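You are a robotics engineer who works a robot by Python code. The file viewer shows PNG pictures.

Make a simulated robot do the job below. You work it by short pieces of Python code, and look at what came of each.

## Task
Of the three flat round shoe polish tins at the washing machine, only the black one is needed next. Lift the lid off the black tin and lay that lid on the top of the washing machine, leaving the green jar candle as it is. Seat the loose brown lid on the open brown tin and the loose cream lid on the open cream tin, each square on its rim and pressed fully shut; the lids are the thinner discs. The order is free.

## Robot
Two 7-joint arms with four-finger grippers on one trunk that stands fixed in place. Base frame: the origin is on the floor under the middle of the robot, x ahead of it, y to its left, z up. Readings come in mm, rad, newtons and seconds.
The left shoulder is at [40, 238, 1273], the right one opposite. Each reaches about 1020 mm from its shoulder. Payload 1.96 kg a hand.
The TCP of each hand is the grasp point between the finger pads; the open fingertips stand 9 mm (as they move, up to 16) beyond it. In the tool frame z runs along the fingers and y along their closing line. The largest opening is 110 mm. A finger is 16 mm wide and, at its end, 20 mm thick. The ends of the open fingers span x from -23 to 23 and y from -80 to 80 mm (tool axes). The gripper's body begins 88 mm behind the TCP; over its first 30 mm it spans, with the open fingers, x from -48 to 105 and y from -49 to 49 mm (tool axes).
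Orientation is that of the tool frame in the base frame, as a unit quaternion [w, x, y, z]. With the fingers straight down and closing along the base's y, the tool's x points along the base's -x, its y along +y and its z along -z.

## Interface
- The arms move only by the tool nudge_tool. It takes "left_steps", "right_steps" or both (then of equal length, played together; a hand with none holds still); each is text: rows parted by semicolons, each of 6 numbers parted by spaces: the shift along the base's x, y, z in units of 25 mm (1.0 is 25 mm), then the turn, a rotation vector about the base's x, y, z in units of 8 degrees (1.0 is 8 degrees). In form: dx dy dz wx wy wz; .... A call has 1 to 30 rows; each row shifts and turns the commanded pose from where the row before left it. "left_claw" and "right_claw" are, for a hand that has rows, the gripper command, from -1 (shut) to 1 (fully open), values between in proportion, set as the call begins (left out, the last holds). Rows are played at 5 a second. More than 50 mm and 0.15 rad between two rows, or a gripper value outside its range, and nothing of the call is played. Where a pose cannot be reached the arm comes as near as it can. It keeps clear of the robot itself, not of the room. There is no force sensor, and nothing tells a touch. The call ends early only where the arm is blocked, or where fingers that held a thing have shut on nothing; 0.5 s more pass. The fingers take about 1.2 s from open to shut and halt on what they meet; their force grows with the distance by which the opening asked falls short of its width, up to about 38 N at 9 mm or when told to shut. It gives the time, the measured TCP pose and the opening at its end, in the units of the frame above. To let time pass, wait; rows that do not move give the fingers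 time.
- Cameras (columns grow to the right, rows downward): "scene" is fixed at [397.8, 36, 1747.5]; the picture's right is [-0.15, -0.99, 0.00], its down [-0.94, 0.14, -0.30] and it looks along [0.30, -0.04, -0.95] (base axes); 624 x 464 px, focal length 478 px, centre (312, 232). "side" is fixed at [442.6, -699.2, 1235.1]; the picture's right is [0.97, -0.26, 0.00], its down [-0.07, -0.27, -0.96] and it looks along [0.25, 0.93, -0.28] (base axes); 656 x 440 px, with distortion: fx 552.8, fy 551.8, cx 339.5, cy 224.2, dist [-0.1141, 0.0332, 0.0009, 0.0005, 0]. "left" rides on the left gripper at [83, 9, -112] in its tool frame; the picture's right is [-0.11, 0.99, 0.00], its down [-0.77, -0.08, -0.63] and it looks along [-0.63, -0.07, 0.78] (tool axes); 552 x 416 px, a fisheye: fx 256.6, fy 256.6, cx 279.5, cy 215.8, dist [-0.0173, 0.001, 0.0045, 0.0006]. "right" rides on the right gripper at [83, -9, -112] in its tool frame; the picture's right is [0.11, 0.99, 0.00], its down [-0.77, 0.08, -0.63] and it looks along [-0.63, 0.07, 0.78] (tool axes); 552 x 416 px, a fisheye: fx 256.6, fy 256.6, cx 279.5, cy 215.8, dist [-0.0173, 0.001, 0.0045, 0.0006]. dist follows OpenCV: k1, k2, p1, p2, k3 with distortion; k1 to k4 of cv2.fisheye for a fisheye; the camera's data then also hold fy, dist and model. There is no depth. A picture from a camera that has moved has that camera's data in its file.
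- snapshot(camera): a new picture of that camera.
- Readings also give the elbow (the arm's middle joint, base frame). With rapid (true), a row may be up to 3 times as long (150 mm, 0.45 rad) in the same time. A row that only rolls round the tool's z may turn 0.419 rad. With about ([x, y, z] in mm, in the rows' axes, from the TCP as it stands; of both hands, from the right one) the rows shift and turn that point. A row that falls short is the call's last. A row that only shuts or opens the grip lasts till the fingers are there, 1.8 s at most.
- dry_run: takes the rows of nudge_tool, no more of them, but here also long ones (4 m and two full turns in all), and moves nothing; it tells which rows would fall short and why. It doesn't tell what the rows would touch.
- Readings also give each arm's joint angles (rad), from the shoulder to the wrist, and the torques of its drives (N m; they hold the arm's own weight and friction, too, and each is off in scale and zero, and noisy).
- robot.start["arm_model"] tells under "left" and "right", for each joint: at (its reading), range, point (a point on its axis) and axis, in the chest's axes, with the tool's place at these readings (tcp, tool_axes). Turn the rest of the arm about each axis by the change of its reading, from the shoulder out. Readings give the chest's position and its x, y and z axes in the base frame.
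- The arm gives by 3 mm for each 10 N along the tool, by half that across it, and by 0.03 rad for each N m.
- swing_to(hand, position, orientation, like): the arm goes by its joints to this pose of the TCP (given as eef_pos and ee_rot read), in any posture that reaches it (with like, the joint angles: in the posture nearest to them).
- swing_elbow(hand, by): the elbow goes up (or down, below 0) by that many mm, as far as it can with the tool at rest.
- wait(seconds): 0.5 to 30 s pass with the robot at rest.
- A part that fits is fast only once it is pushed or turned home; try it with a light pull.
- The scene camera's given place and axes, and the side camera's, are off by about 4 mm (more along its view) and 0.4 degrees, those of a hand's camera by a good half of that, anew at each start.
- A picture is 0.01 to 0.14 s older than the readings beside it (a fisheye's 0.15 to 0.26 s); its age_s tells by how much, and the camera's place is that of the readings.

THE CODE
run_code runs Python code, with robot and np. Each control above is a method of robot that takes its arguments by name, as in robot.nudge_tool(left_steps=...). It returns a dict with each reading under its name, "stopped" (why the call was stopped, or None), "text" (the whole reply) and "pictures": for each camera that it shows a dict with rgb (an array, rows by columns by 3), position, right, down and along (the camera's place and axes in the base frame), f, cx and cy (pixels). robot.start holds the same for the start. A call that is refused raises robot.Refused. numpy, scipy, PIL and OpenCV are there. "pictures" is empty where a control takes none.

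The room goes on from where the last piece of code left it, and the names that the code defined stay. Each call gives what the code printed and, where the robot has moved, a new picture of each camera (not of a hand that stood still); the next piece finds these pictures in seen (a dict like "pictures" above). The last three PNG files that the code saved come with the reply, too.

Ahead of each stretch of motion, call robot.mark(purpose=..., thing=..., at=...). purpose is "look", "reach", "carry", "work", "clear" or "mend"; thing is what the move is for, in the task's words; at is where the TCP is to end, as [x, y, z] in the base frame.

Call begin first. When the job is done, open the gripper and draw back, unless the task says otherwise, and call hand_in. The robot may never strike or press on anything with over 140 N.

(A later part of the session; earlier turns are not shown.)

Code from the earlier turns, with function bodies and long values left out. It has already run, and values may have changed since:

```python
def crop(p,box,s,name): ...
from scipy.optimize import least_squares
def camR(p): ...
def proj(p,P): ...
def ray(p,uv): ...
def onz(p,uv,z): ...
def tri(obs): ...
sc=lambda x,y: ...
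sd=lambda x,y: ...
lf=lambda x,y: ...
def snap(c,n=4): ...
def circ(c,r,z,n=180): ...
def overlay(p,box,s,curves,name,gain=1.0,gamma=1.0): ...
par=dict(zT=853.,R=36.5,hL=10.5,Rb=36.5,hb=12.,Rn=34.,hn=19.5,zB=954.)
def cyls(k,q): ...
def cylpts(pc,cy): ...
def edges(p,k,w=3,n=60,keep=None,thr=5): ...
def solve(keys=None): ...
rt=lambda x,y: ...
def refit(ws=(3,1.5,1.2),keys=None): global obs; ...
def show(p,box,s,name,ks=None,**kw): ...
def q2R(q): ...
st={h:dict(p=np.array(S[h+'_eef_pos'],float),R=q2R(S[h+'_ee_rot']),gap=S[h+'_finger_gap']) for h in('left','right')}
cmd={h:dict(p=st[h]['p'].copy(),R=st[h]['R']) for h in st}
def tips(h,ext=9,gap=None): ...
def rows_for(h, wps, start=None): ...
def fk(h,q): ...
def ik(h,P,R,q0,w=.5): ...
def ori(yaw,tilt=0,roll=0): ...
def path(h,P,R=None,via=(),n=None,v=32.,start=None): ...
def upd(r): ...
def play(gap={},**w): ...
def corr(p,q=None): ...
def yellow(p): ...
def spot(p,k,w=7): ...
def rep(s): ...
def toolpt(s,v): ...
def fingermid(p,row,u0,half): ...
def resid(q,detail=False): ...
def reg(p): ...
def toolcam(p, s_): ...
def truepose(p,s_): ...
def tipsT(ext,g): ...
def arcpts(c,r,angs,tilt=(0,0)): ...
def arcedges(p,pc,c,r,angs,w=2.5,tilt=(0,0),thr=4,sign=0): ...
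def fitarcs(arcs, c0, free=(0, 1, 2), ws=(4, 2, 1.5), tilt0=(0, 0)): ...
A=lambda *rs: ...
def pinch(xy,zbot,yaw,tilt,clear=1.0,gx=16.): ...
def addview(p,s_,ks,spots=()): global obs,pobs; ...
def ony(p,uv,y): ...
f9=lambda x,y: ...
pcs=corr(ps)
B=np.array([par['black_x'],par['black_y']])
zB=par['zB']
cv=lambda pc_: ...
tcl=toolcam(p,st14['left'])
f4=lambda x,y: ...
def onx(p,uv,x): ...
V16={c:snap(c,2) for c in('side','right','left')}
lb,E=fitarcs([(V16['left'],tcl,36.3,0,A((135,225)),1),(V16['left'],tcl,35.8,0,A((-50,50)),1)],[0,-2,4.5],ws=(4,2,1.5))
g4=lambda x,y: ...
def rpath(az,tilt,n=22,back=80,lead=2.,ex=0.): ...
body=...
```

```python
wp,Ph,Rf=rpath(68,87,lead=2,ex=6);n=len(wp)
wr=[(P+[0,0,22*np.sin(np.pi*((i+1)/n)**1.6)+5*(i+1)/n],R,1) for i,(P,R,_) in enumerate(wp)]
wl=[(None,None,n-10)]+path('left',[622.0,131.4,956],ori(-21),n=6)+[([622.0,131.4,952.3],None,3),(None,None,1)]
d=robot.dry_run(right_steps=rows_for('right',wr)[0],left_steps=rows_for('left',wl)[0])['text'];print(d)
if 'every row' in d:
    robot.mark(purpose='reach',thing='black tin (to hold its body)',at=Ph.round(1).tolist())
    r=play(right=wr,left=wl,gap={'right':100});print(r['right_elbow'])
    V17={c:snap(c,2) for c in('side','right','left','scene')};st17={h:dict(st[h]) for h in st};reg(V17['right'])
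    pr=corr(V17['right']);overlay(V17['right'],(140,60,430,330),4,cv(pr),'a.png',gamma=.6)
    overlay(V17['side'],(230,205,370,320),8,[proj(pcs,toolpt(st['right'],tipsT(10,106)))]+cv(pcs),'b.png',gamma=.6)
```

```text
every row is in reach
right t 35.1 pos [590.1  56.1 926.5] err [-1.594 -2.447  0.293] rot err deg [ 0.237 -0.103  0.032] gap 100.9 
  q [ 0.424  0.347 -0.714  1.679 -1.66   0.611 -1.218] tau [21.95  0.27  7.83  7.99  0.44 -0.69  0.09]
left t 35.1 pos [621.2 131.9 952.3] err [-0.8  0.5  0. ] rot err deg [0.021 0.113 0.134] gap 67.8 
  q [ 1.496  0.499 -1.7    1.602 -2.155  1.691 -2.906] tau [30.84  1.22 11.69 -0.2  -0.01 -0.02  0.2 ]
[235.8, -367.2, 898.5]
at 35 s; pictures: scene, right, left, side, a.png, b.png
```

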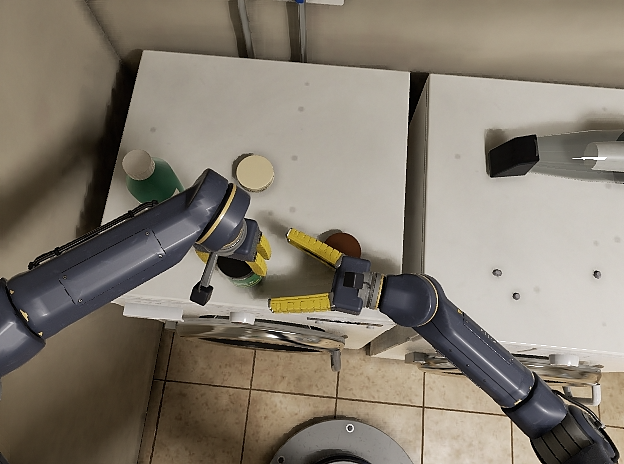

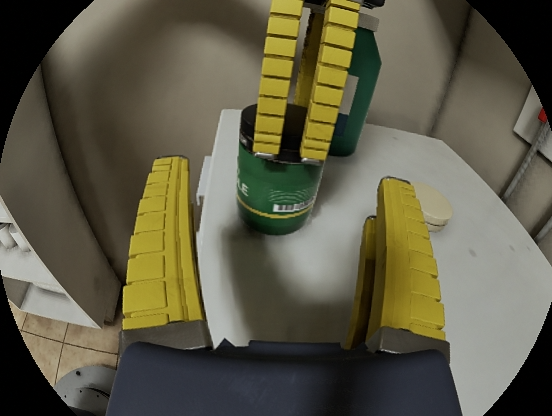

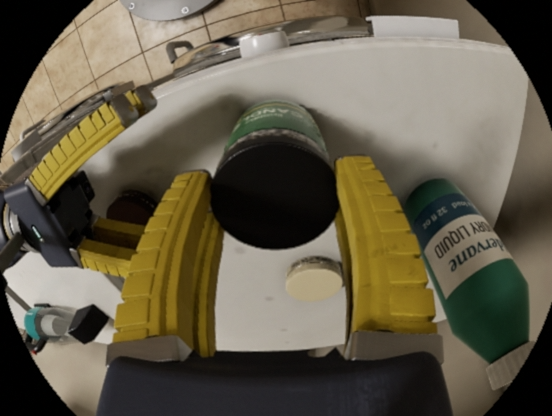

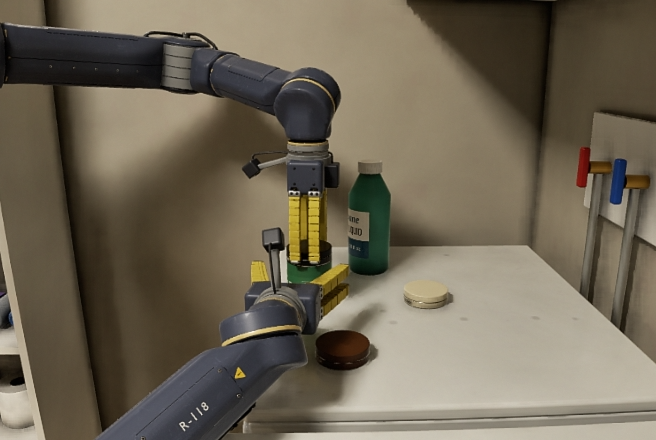

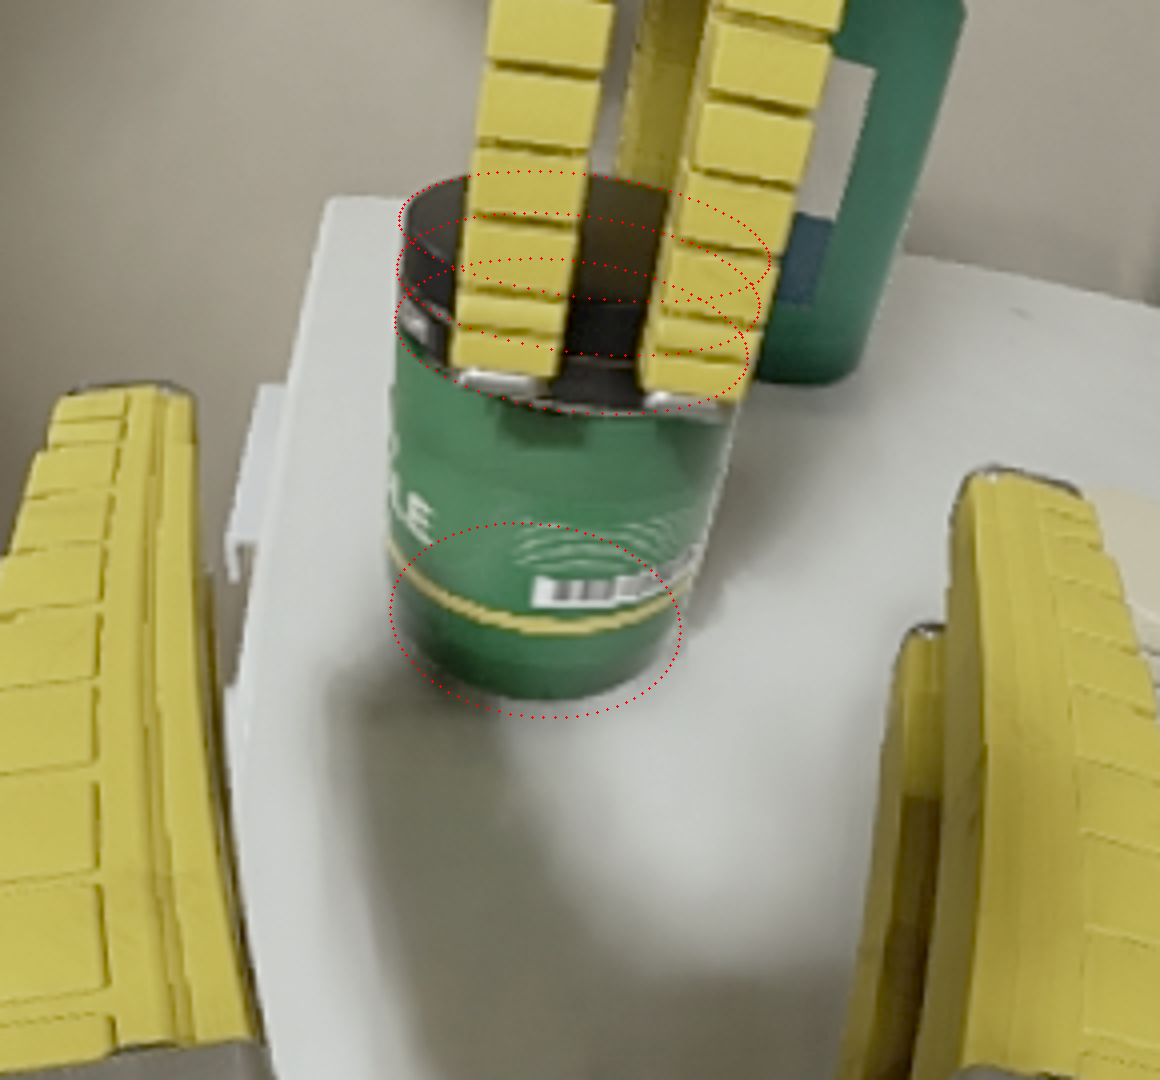

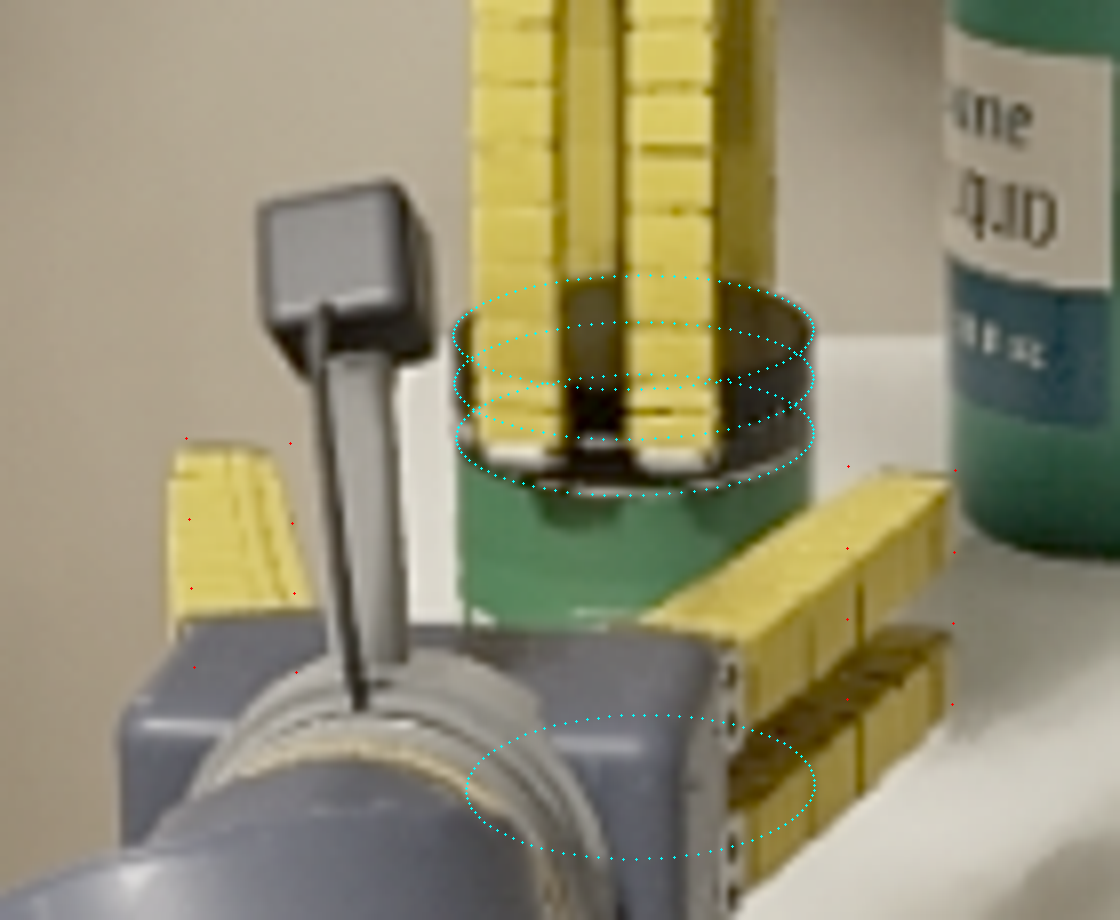

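```python
robot.mark(purpose='reach',thing='black tin (to hold its body)',at=Ph.round(1).tolist())
r=play(right=path('right',Ph+[1.4,2.0,-0.8],via=[Ph-Rf.apply([0,0,45])],n=6),gap={'right':90})
V18={c:snap(c,2) for c in('side','right','left','scene')};st18={h:dict(st[h]) for h in st};reg(V18['right'])
pr=corr(V18['right']);overlay(V18['right'],(150,80,430,290),4,cv(pr),'a.png',gamma=.6)
overlay(V18['side'],(255,220,365,310),10,[proj(pcs,toolpt(st['right'],tipsT(10,94)))]+cv(pcs),'b.png',gamma=.6)
overlay(V18['left'],(100,70,380,270),4,[],'c.png',gamma=.6)
```

```text
right t 36.8 pos [622.8 133.5 916.1] err [-0.222 -1.12  -0.121] rot err deg [ 0.056 -0.125  0.08 ] gap 90.0 
  q [ 0.504  0.187 -0.764  1.492 -1.674  0.578 -1.262] tau [24.88 -5.07  6.39  8.28  0.41 -0.64  0.07]
at 37 s; pictures: scene, right, side, a.png, b.png, c.png
```

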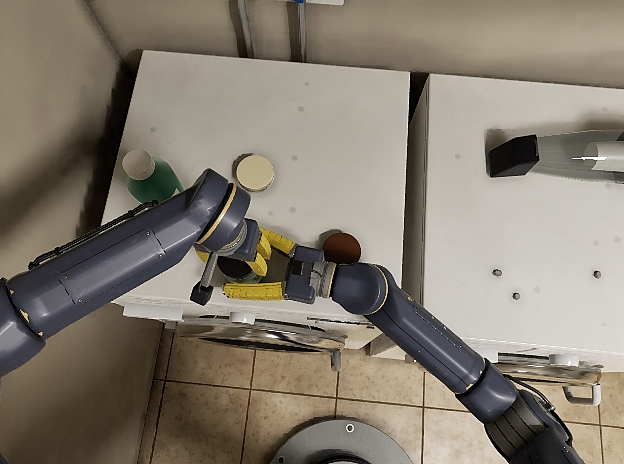

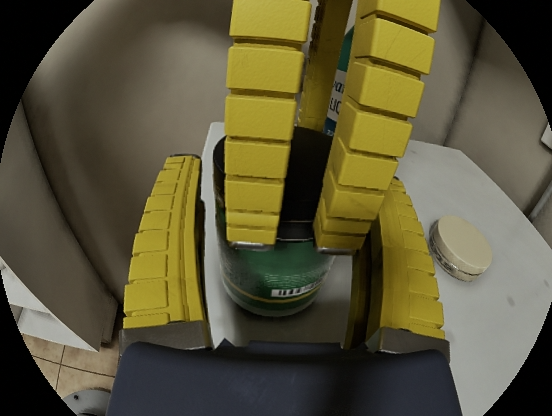

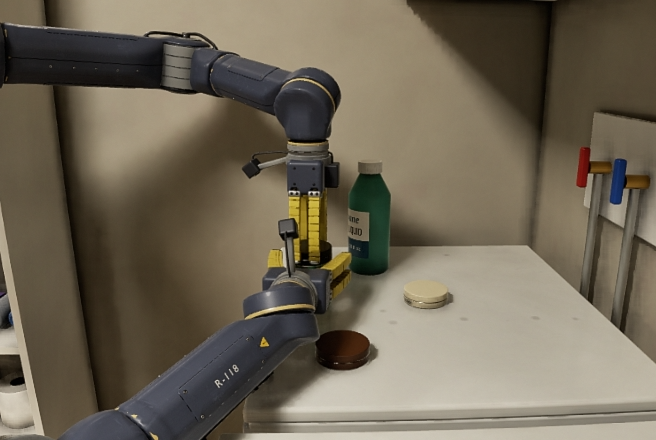

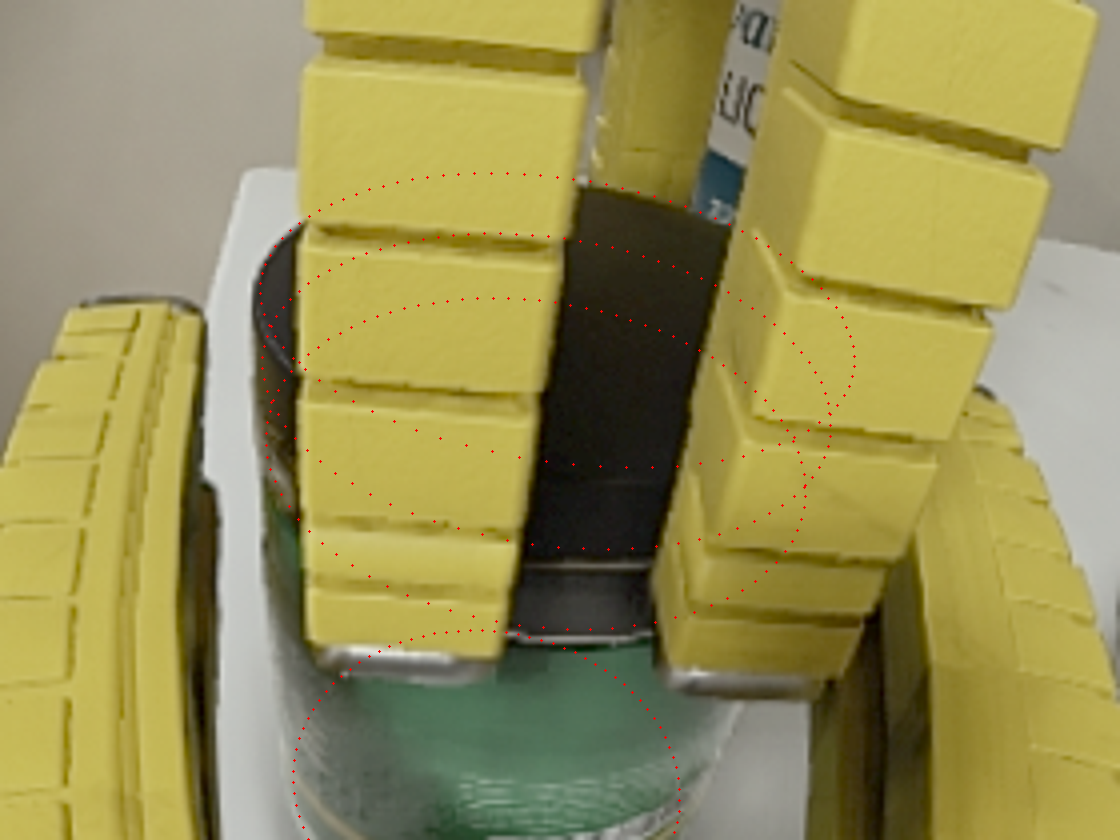

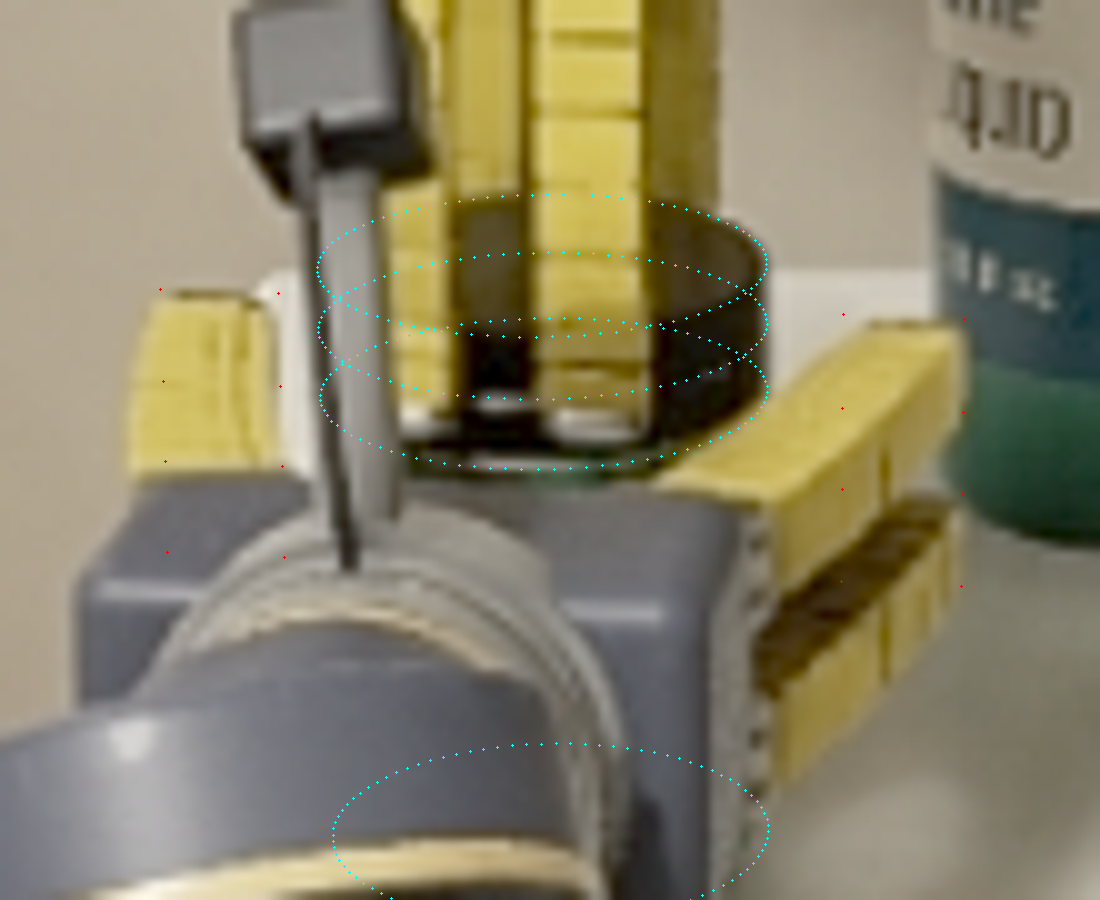

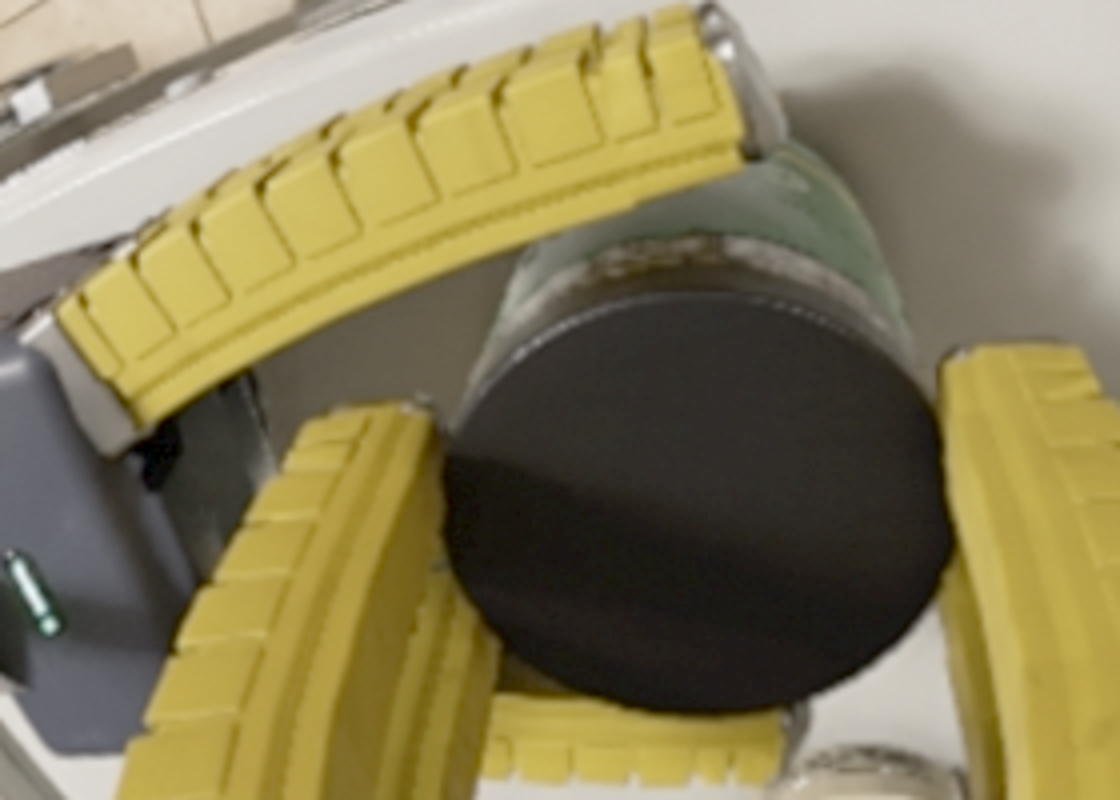

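```python
h4=lambda x,y:(150+x/4-.5,80+y/4-.5)
pts=[(h4(620,190),0,36.2),(h4(700,214),0,36.2),(h4(285,235),0,36.2),(h4(253,295),0,36.3),(h4(610,482),0,35.8),(h4(560,564),-10.3,36.3),(h4(630,566),-10.3,36.3),(h4(560,641),-22,36.2),(h4(620,643),-22,36.2)]
def f(x): return [np.linalg.norm(onz(pr,uv,x[2]+dz)[:2]-x[:2])-r_ for uv,dz,r_ in pts]
s=least_squares(f,[*B,zB]);print(s.x,s.fun);print('seam centre in tool',st18['right']['R'].inv().apply(s.x-[0,0,10.3]-st18['right']['p']))
tcr=toolcam(V18['right'],st18['right'])
# finger top face plane check from the symmetric base corners
for x in(21,23,25): print(x,onx(tcr,(124,328),x),onx(tcr,(443,338),x))
```

```text
[620.494 130.083 950.548] [ 0.041  0.081  0.053  0.03   0.566  0.125  0.197 -0.631 -0.144]
seam centre in tool [23.914 -0.823 -5.248]
21 [ 21.    -47.343 -92.784] [ 21.     47.825 -92.482]
23 [ 23.    -46.208 -93.543] [ 23.     45.962 -93.25 ]
25 [ 25.    -45.073 -94.302] [ 25.     44.098 -94.019]
at 37 s; pictures: none, as the robot has not moved
```

```python
robot.mark(purpose='reach',thing='black tin (to hold its body)',at=[621.7,134,916])
r=play(right=[(cmd['right']['p']+Rf.apply([0,-1.2,0]),None,1),(None,None,3)],gap={'right':57})
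V19={c:snap(c,2) for c in('side','right','left')}
print(st['left']['p']-cmd['left']['p'],st['left']['gap'],st['left']['tau'])
def look3(V):
    overlay(V['right'],(150,80,430,290),4,cv(pr),'a.png',gamma=.6)
    overlay(V['side'],(255,210,365,300),10,cv(pcs),'b.png',gamma=.6)
    overlay(V['left'],(100,70,380,270),4,[],'c.png',gamma=.6)
look3(V19)
```

```text
right t 37.7 pos [622.3 134.2 917.7] err [ 0.391 -0.869  1.479] rot err deg [ 0.011 -0.065 -0.191] gap 73.5 
  q [ 0.504  0.187 -0.768  1.494 -1.679  0.574 -1.253] tau [23.85 -3.76  7.    7.89  0.51 -0.38  0.2 ]
[-1.1  0.   0.1] 67.8 [30.97  2.24 10.92 -1.13 -0.39 -0.01  0.15]
at 38 s; pictures: scene, right, side, a.png, b.png, c.png
```

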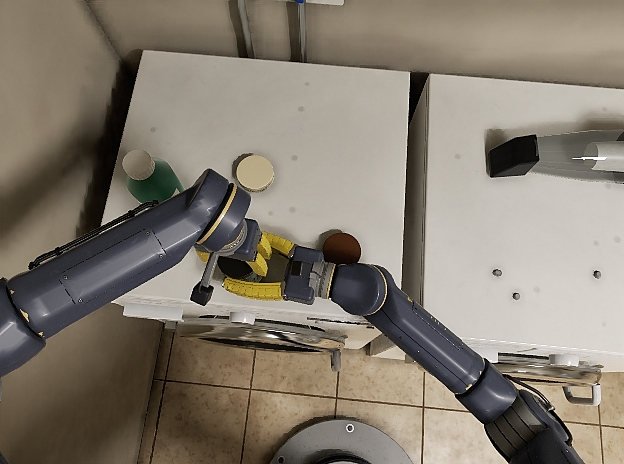

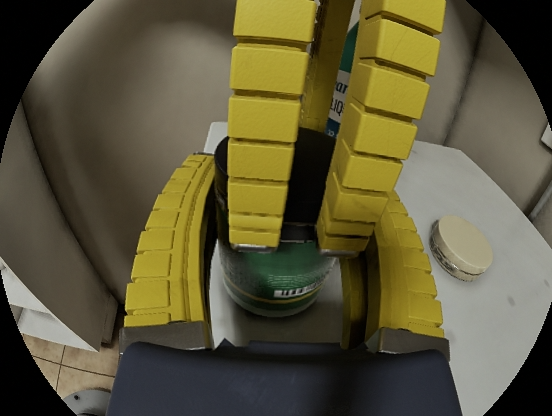

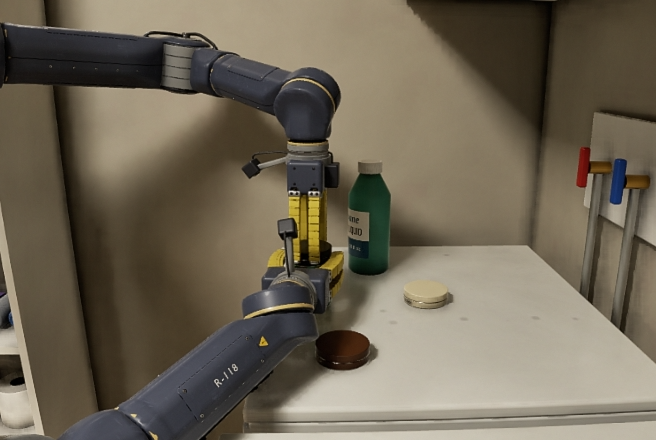

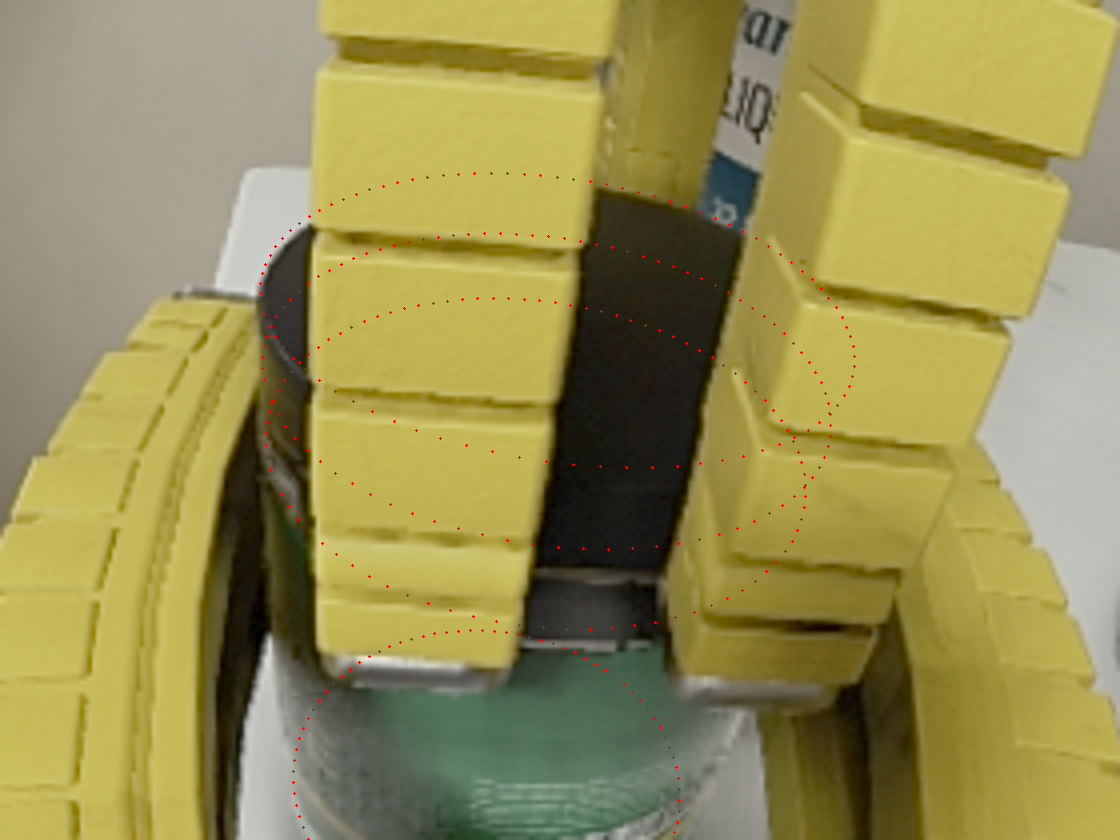

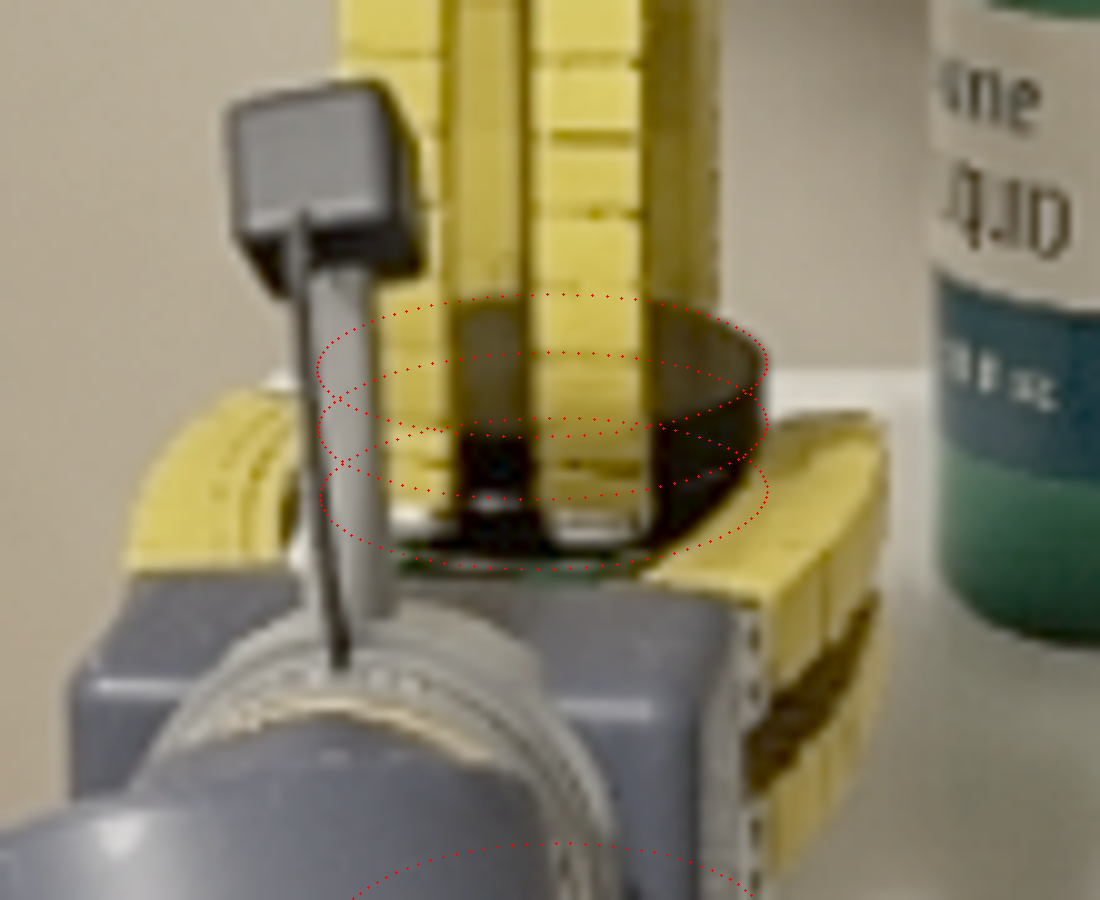

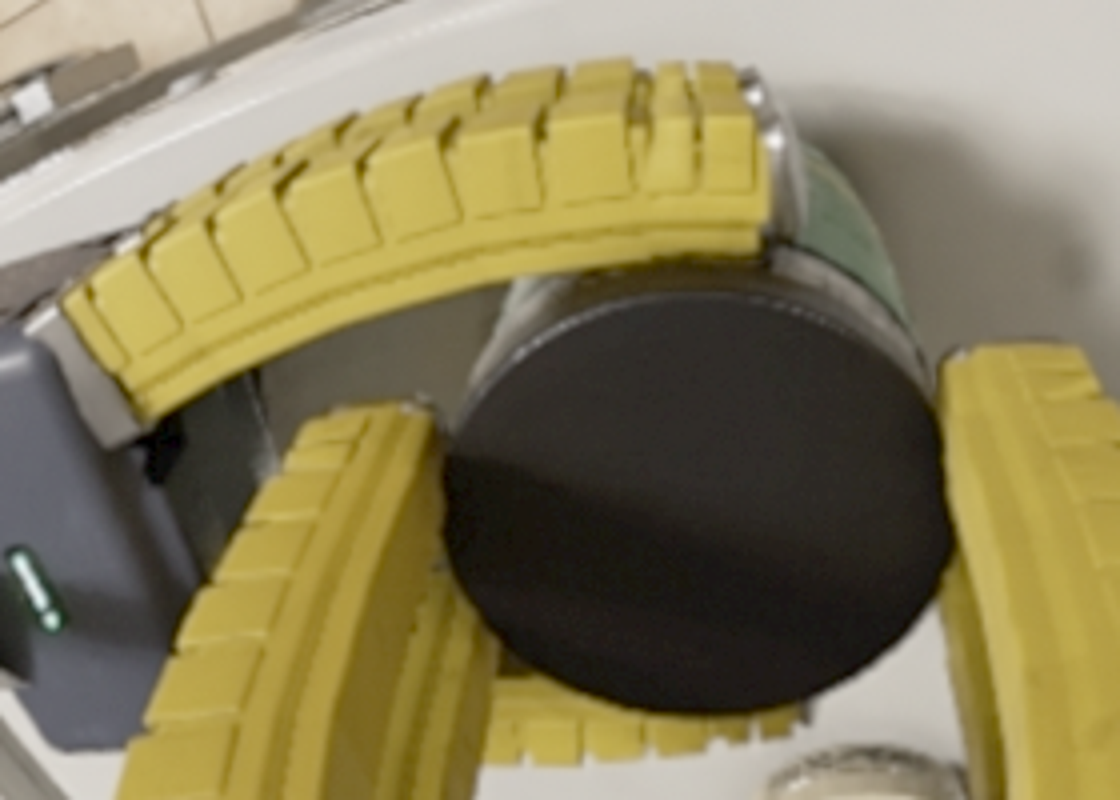

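```python
robot.mark(purpose='work',thing='lid of the black tin',at=[621.5,132,965])
r=play(left=[([622.0,131.4,965],None,7)])
print('right',st['right']['p']-cmd['right']['p'],st['right']['gap'],st['right']['tau'])
V20={c:snap(c,2) for c in('side','right','left')};look3(V20)
```

```text
left t 39.3 pos [620.8 133.1 965.4] err [-1.2  1.7  0.4] rot err deg [0.246 0.071 0.267] gap 67.8 
  q [ 1.517  0.503 -1.7    1.611 -2.143  1.707 -2.909] tau [30.62  0.92 11.11 -0.87  0.01  0.02  0.18]
right [ 0.491 -1.169  1.479] 73.5 [24.29 -3.49  6.81  7.63  0.32 -0.34  0.16]
at 39 s; pictures: scene, left, side, a.png, b.png, c.png
```

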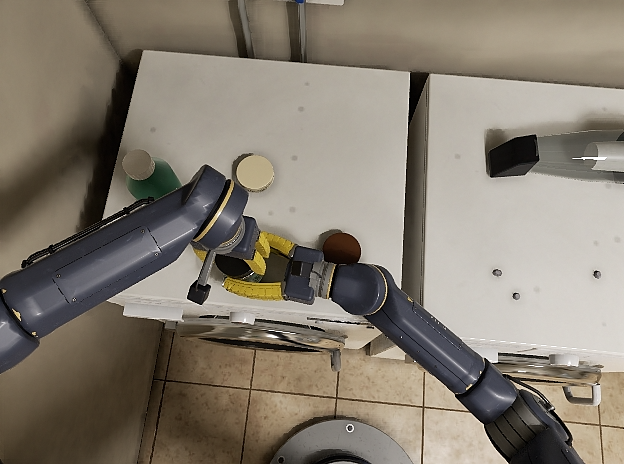

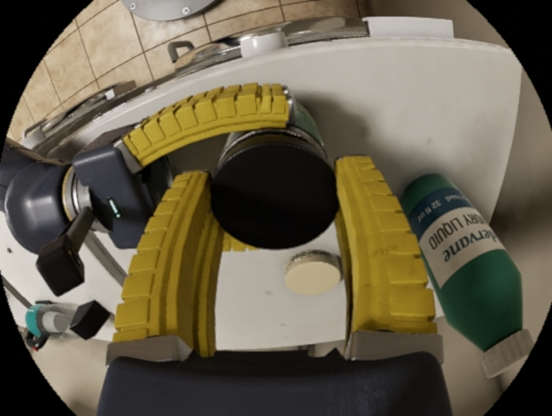

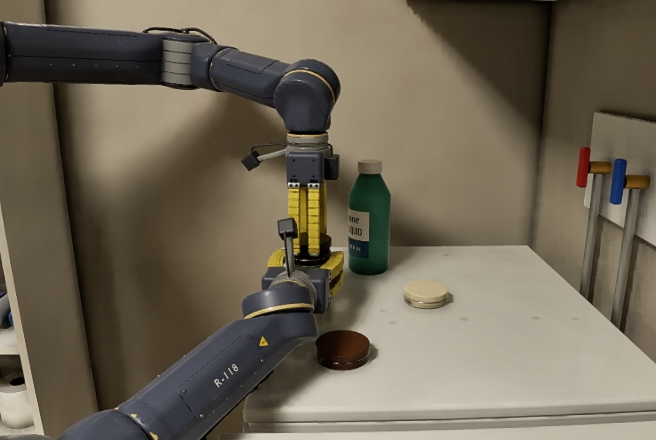

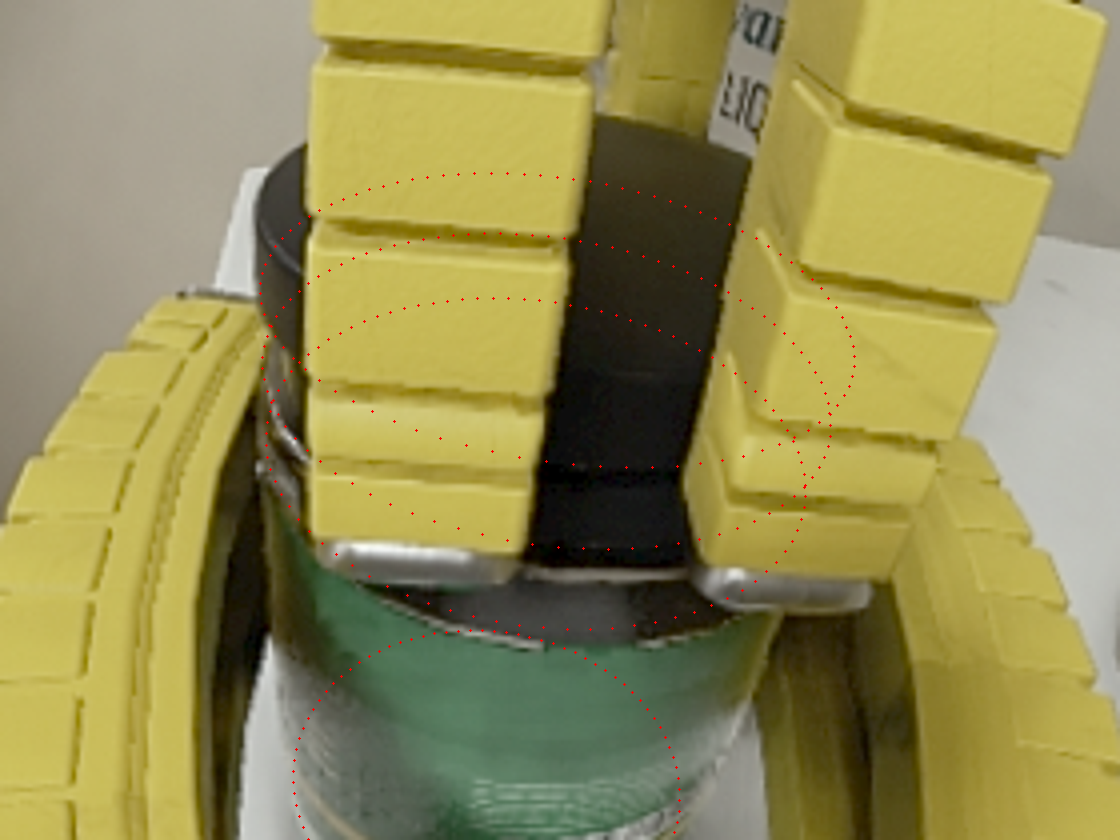

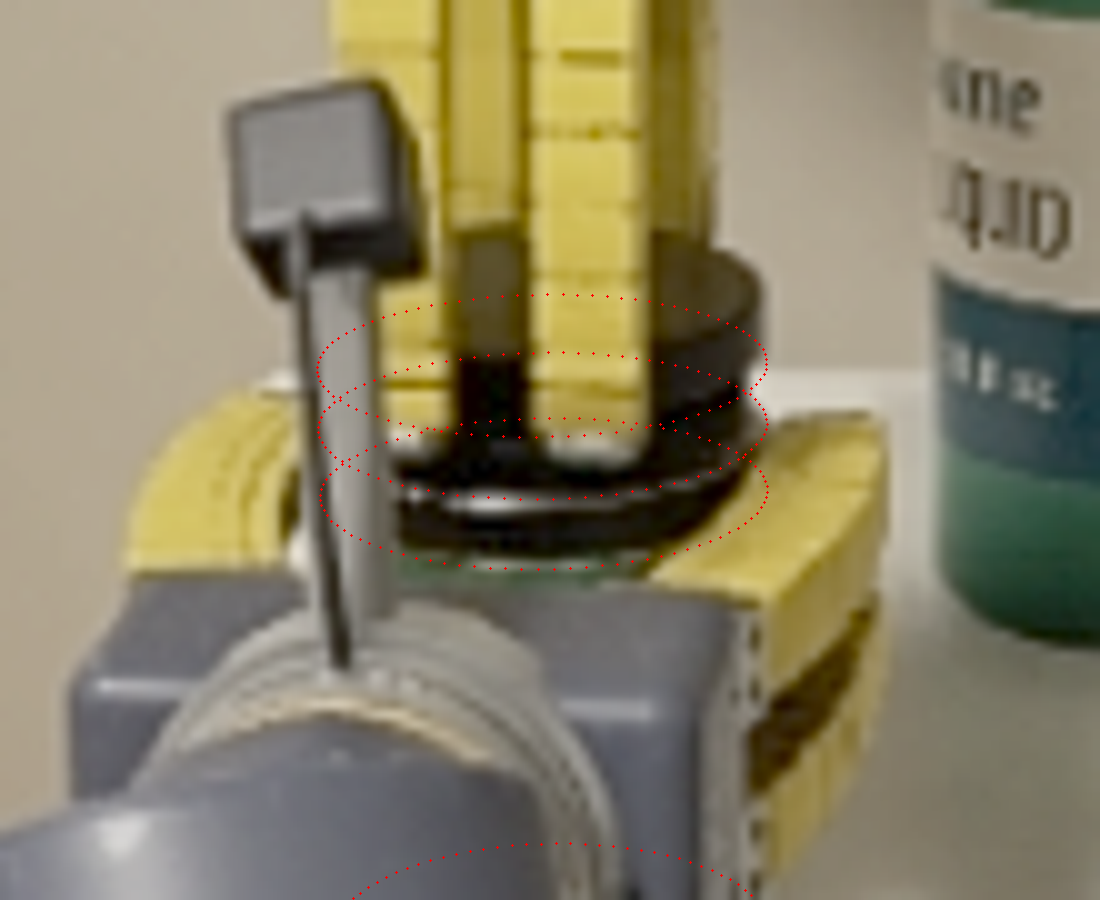

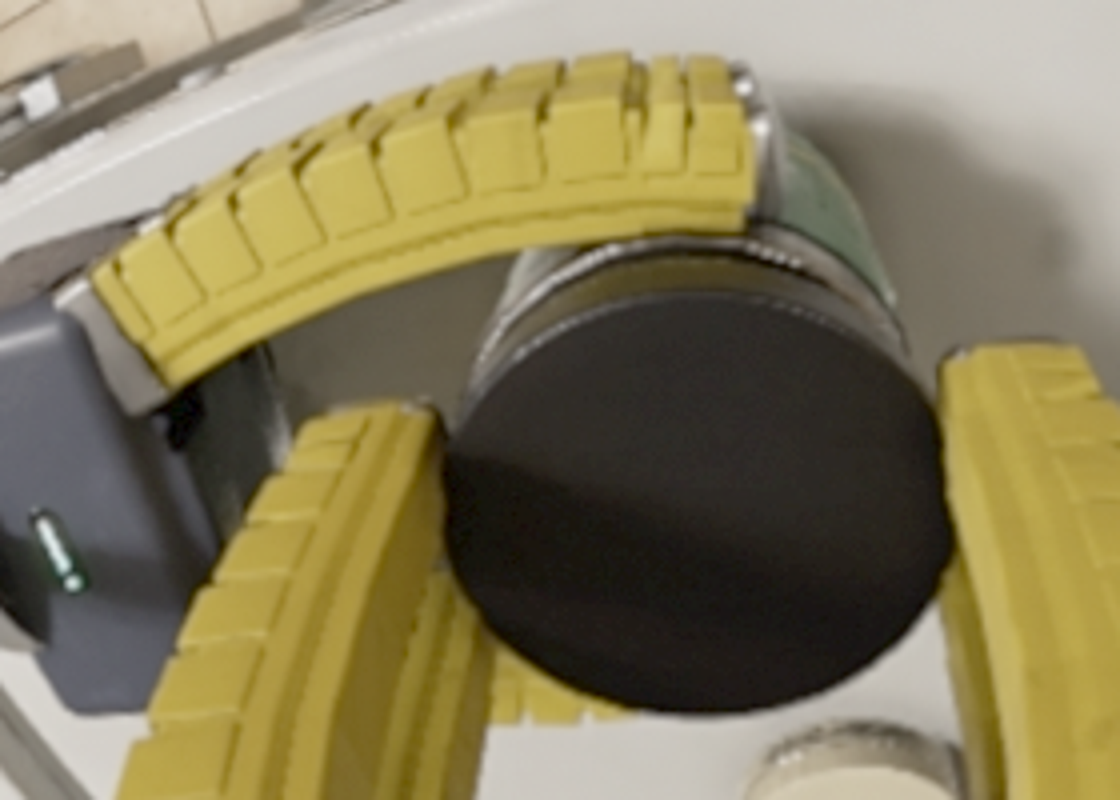

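```python
PL=np.array([648,280,861.8]);RL=ori(3)
wl=path('left',PL+[0,0,7],RL,via=[(622,133,1020),(645,280,1040),(648,280,950)],n=13)+[(PL,None,2)]
print(np.array([w[0] for w in wl]).round().tolist())
d=robot.dry_run(left_steps=rows_for('left',wl)[0])['text'];print(d)
if 'every row' in d:
    robot.mark(purpose='carry',thing='lid of the black tin',at=[648,280,862.5])
    r=play(left=wl,right=[(None,None,15)],gap={'right':100})
    V21={c:snap(c,2) for c in('side','right','left','scene')}
    overlay(V21['right'],(150,80,430,290),4,cv(pr),'a.png',gamma=.6)
    overlay(V21['left'],(130,90,430,270),4,[proj(tcl,circ(lb,36.3,lb[2],90))],'b.png',gamma=.7)
```

```text
[[622.0, 134.0, 975.0], [624.0, 142.0, 987.0], [626.0, 158.0, 998.0], [630.0, 180.0, 1005.0], [634.0, 205.0, 1006.0], [638.0, 231.0, 999.0], [642.0, 252.0, 983.0], [645.0, 267.0, 961.0], [647.0, 275.0, 937.0], [647.0, 279.0, 914.0], [648.0, 280.0, 894.0], [648.0, 280.0, 879.0], [648.0, 280.0, 869.0], [648.0, 280.0, 862.0]]
every row is in reach
left t 42.5 pos [646.7 281.8 865.6] err [-1.3  1.8  3.8] rot err deg [-0.    -0.    -0.136] gap 67.8 
  q [ 1.34   0.689 -1.667  1.452 -2.183  1.562 -2.759] tau [25.66  3.46  8.45  0.5   0.05 -0.06  0.27]
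right t 42.5 pos [621.7 132.  916. ] err [-0.209 -3.069 -0.221] rot err deg [ 0.012 -0.059  0.033] gap 100.8 
  q [ 0.504  0.188 -0.768  1.494 -1.677  0.576 -1.255] tau [24.35 -3.94  6.57  7.88  0.44 -0.52  0.12]
at 43 s; pictures: scene, right, left, side, a.png, b.png
```

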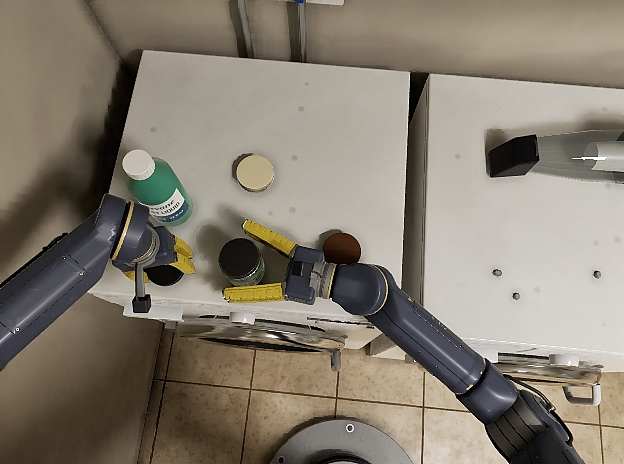

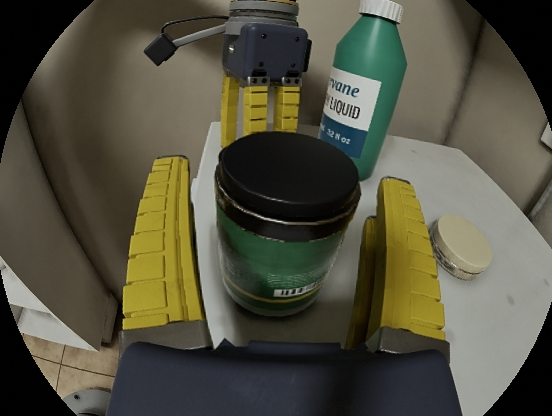

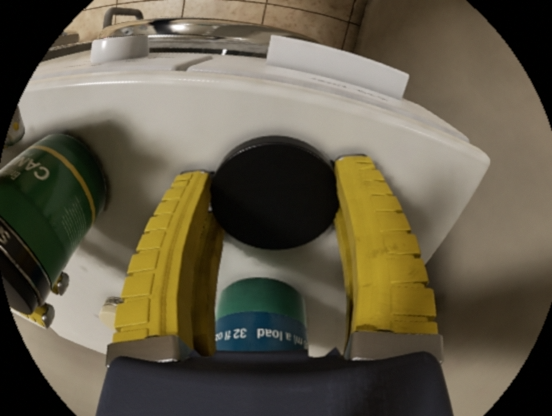

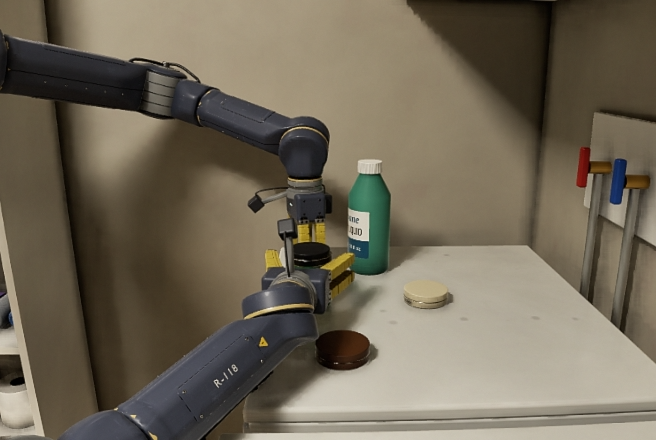

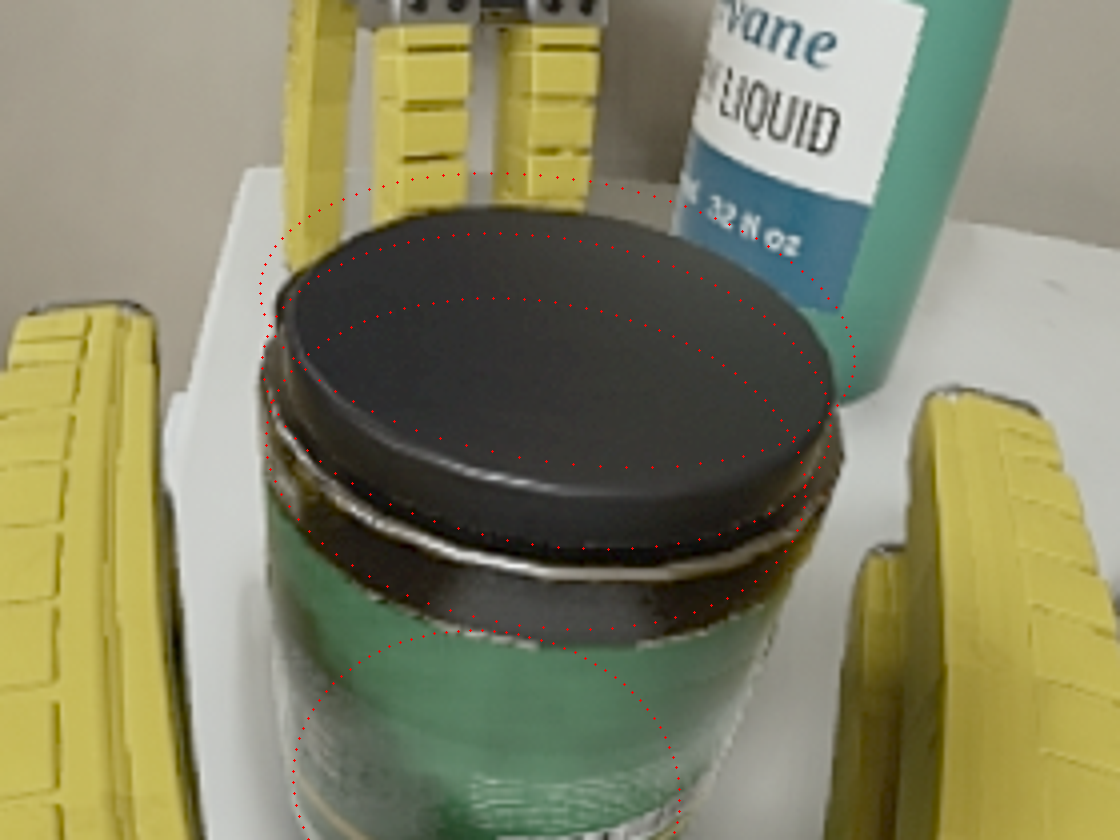

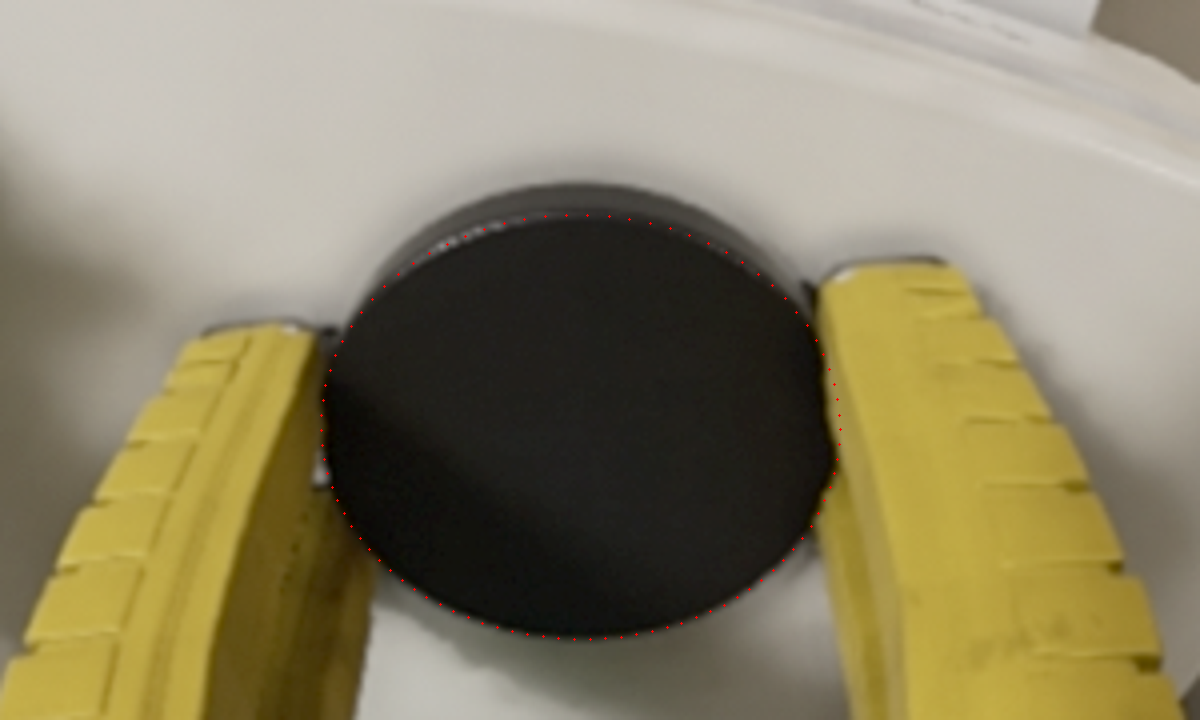

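```python
s0=dict(p=PL+[0,0,2],R=RL)
wl=[(s0['p'],None,2),(None,None,2)]+path('left',[570,285,1030],via=[(648,280,970)],n=8,start=s0)
pR=cmd['right']['p'];wr=path('right',pR-Rf.apply([0,0,150])+[-15,0,70],via=[pR-Rf.apply([0,0,100])+[0,0,8]],n=10)+[(None,None,2)]
d=robot.dry_run(right_steps=rows_for('right',wr)[0],left_steps=rows_for('left',wl)[0])['text'];print(d)
if 'every row' in d:
    robot.mark(purpose='clear',thing='lid of the black tin',at=[570,285,1030])
    r=play(left=wl,right=wr,gap={'left':110,'right':110})
    V22={c:snap(c,3) for c in('side','right','left','scene')}
    overlay(V22['side'],(270,230,470,380),6,cv(pcs),'a.png',gamma=.6)
    overlay(V22['scene'],(110,130,380,310),4,[],'b.png',gamma=.7)
    overlay(V21['right'],(420,200,505,290),10,[],'c.png',gamma=.8)
```

```text
every row is in reach
left t 45.4 pos [ 568.8  287.6 1031.4] err [-1.2  2.6  1.4] rot err deg [ 0.118 -0.112 -0.021] gap 110.1 
  q [ 1.595  0.867 -1.646  1.852 -2.149  1.829 -2.683] tau [25.76 -0.1  10.91 -1.12  0.08  0.03  0.2 ]
right t 45.4 pos [549.2  -5.2 994.9] err [-1.595 -1.382  0.829] rot err deg [-0.057 -0.106 -0.032] gap 109.4 
  q [ 0.401  0.522 -0.663  1.955 -1.787  0.621 -0.93 ] tau [19.48  3.93  8.49  6.41  0.52 -1.06 -0.04]
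at 45 s; pictures: scene, right, left, side, a.png, b.png, c.png
```

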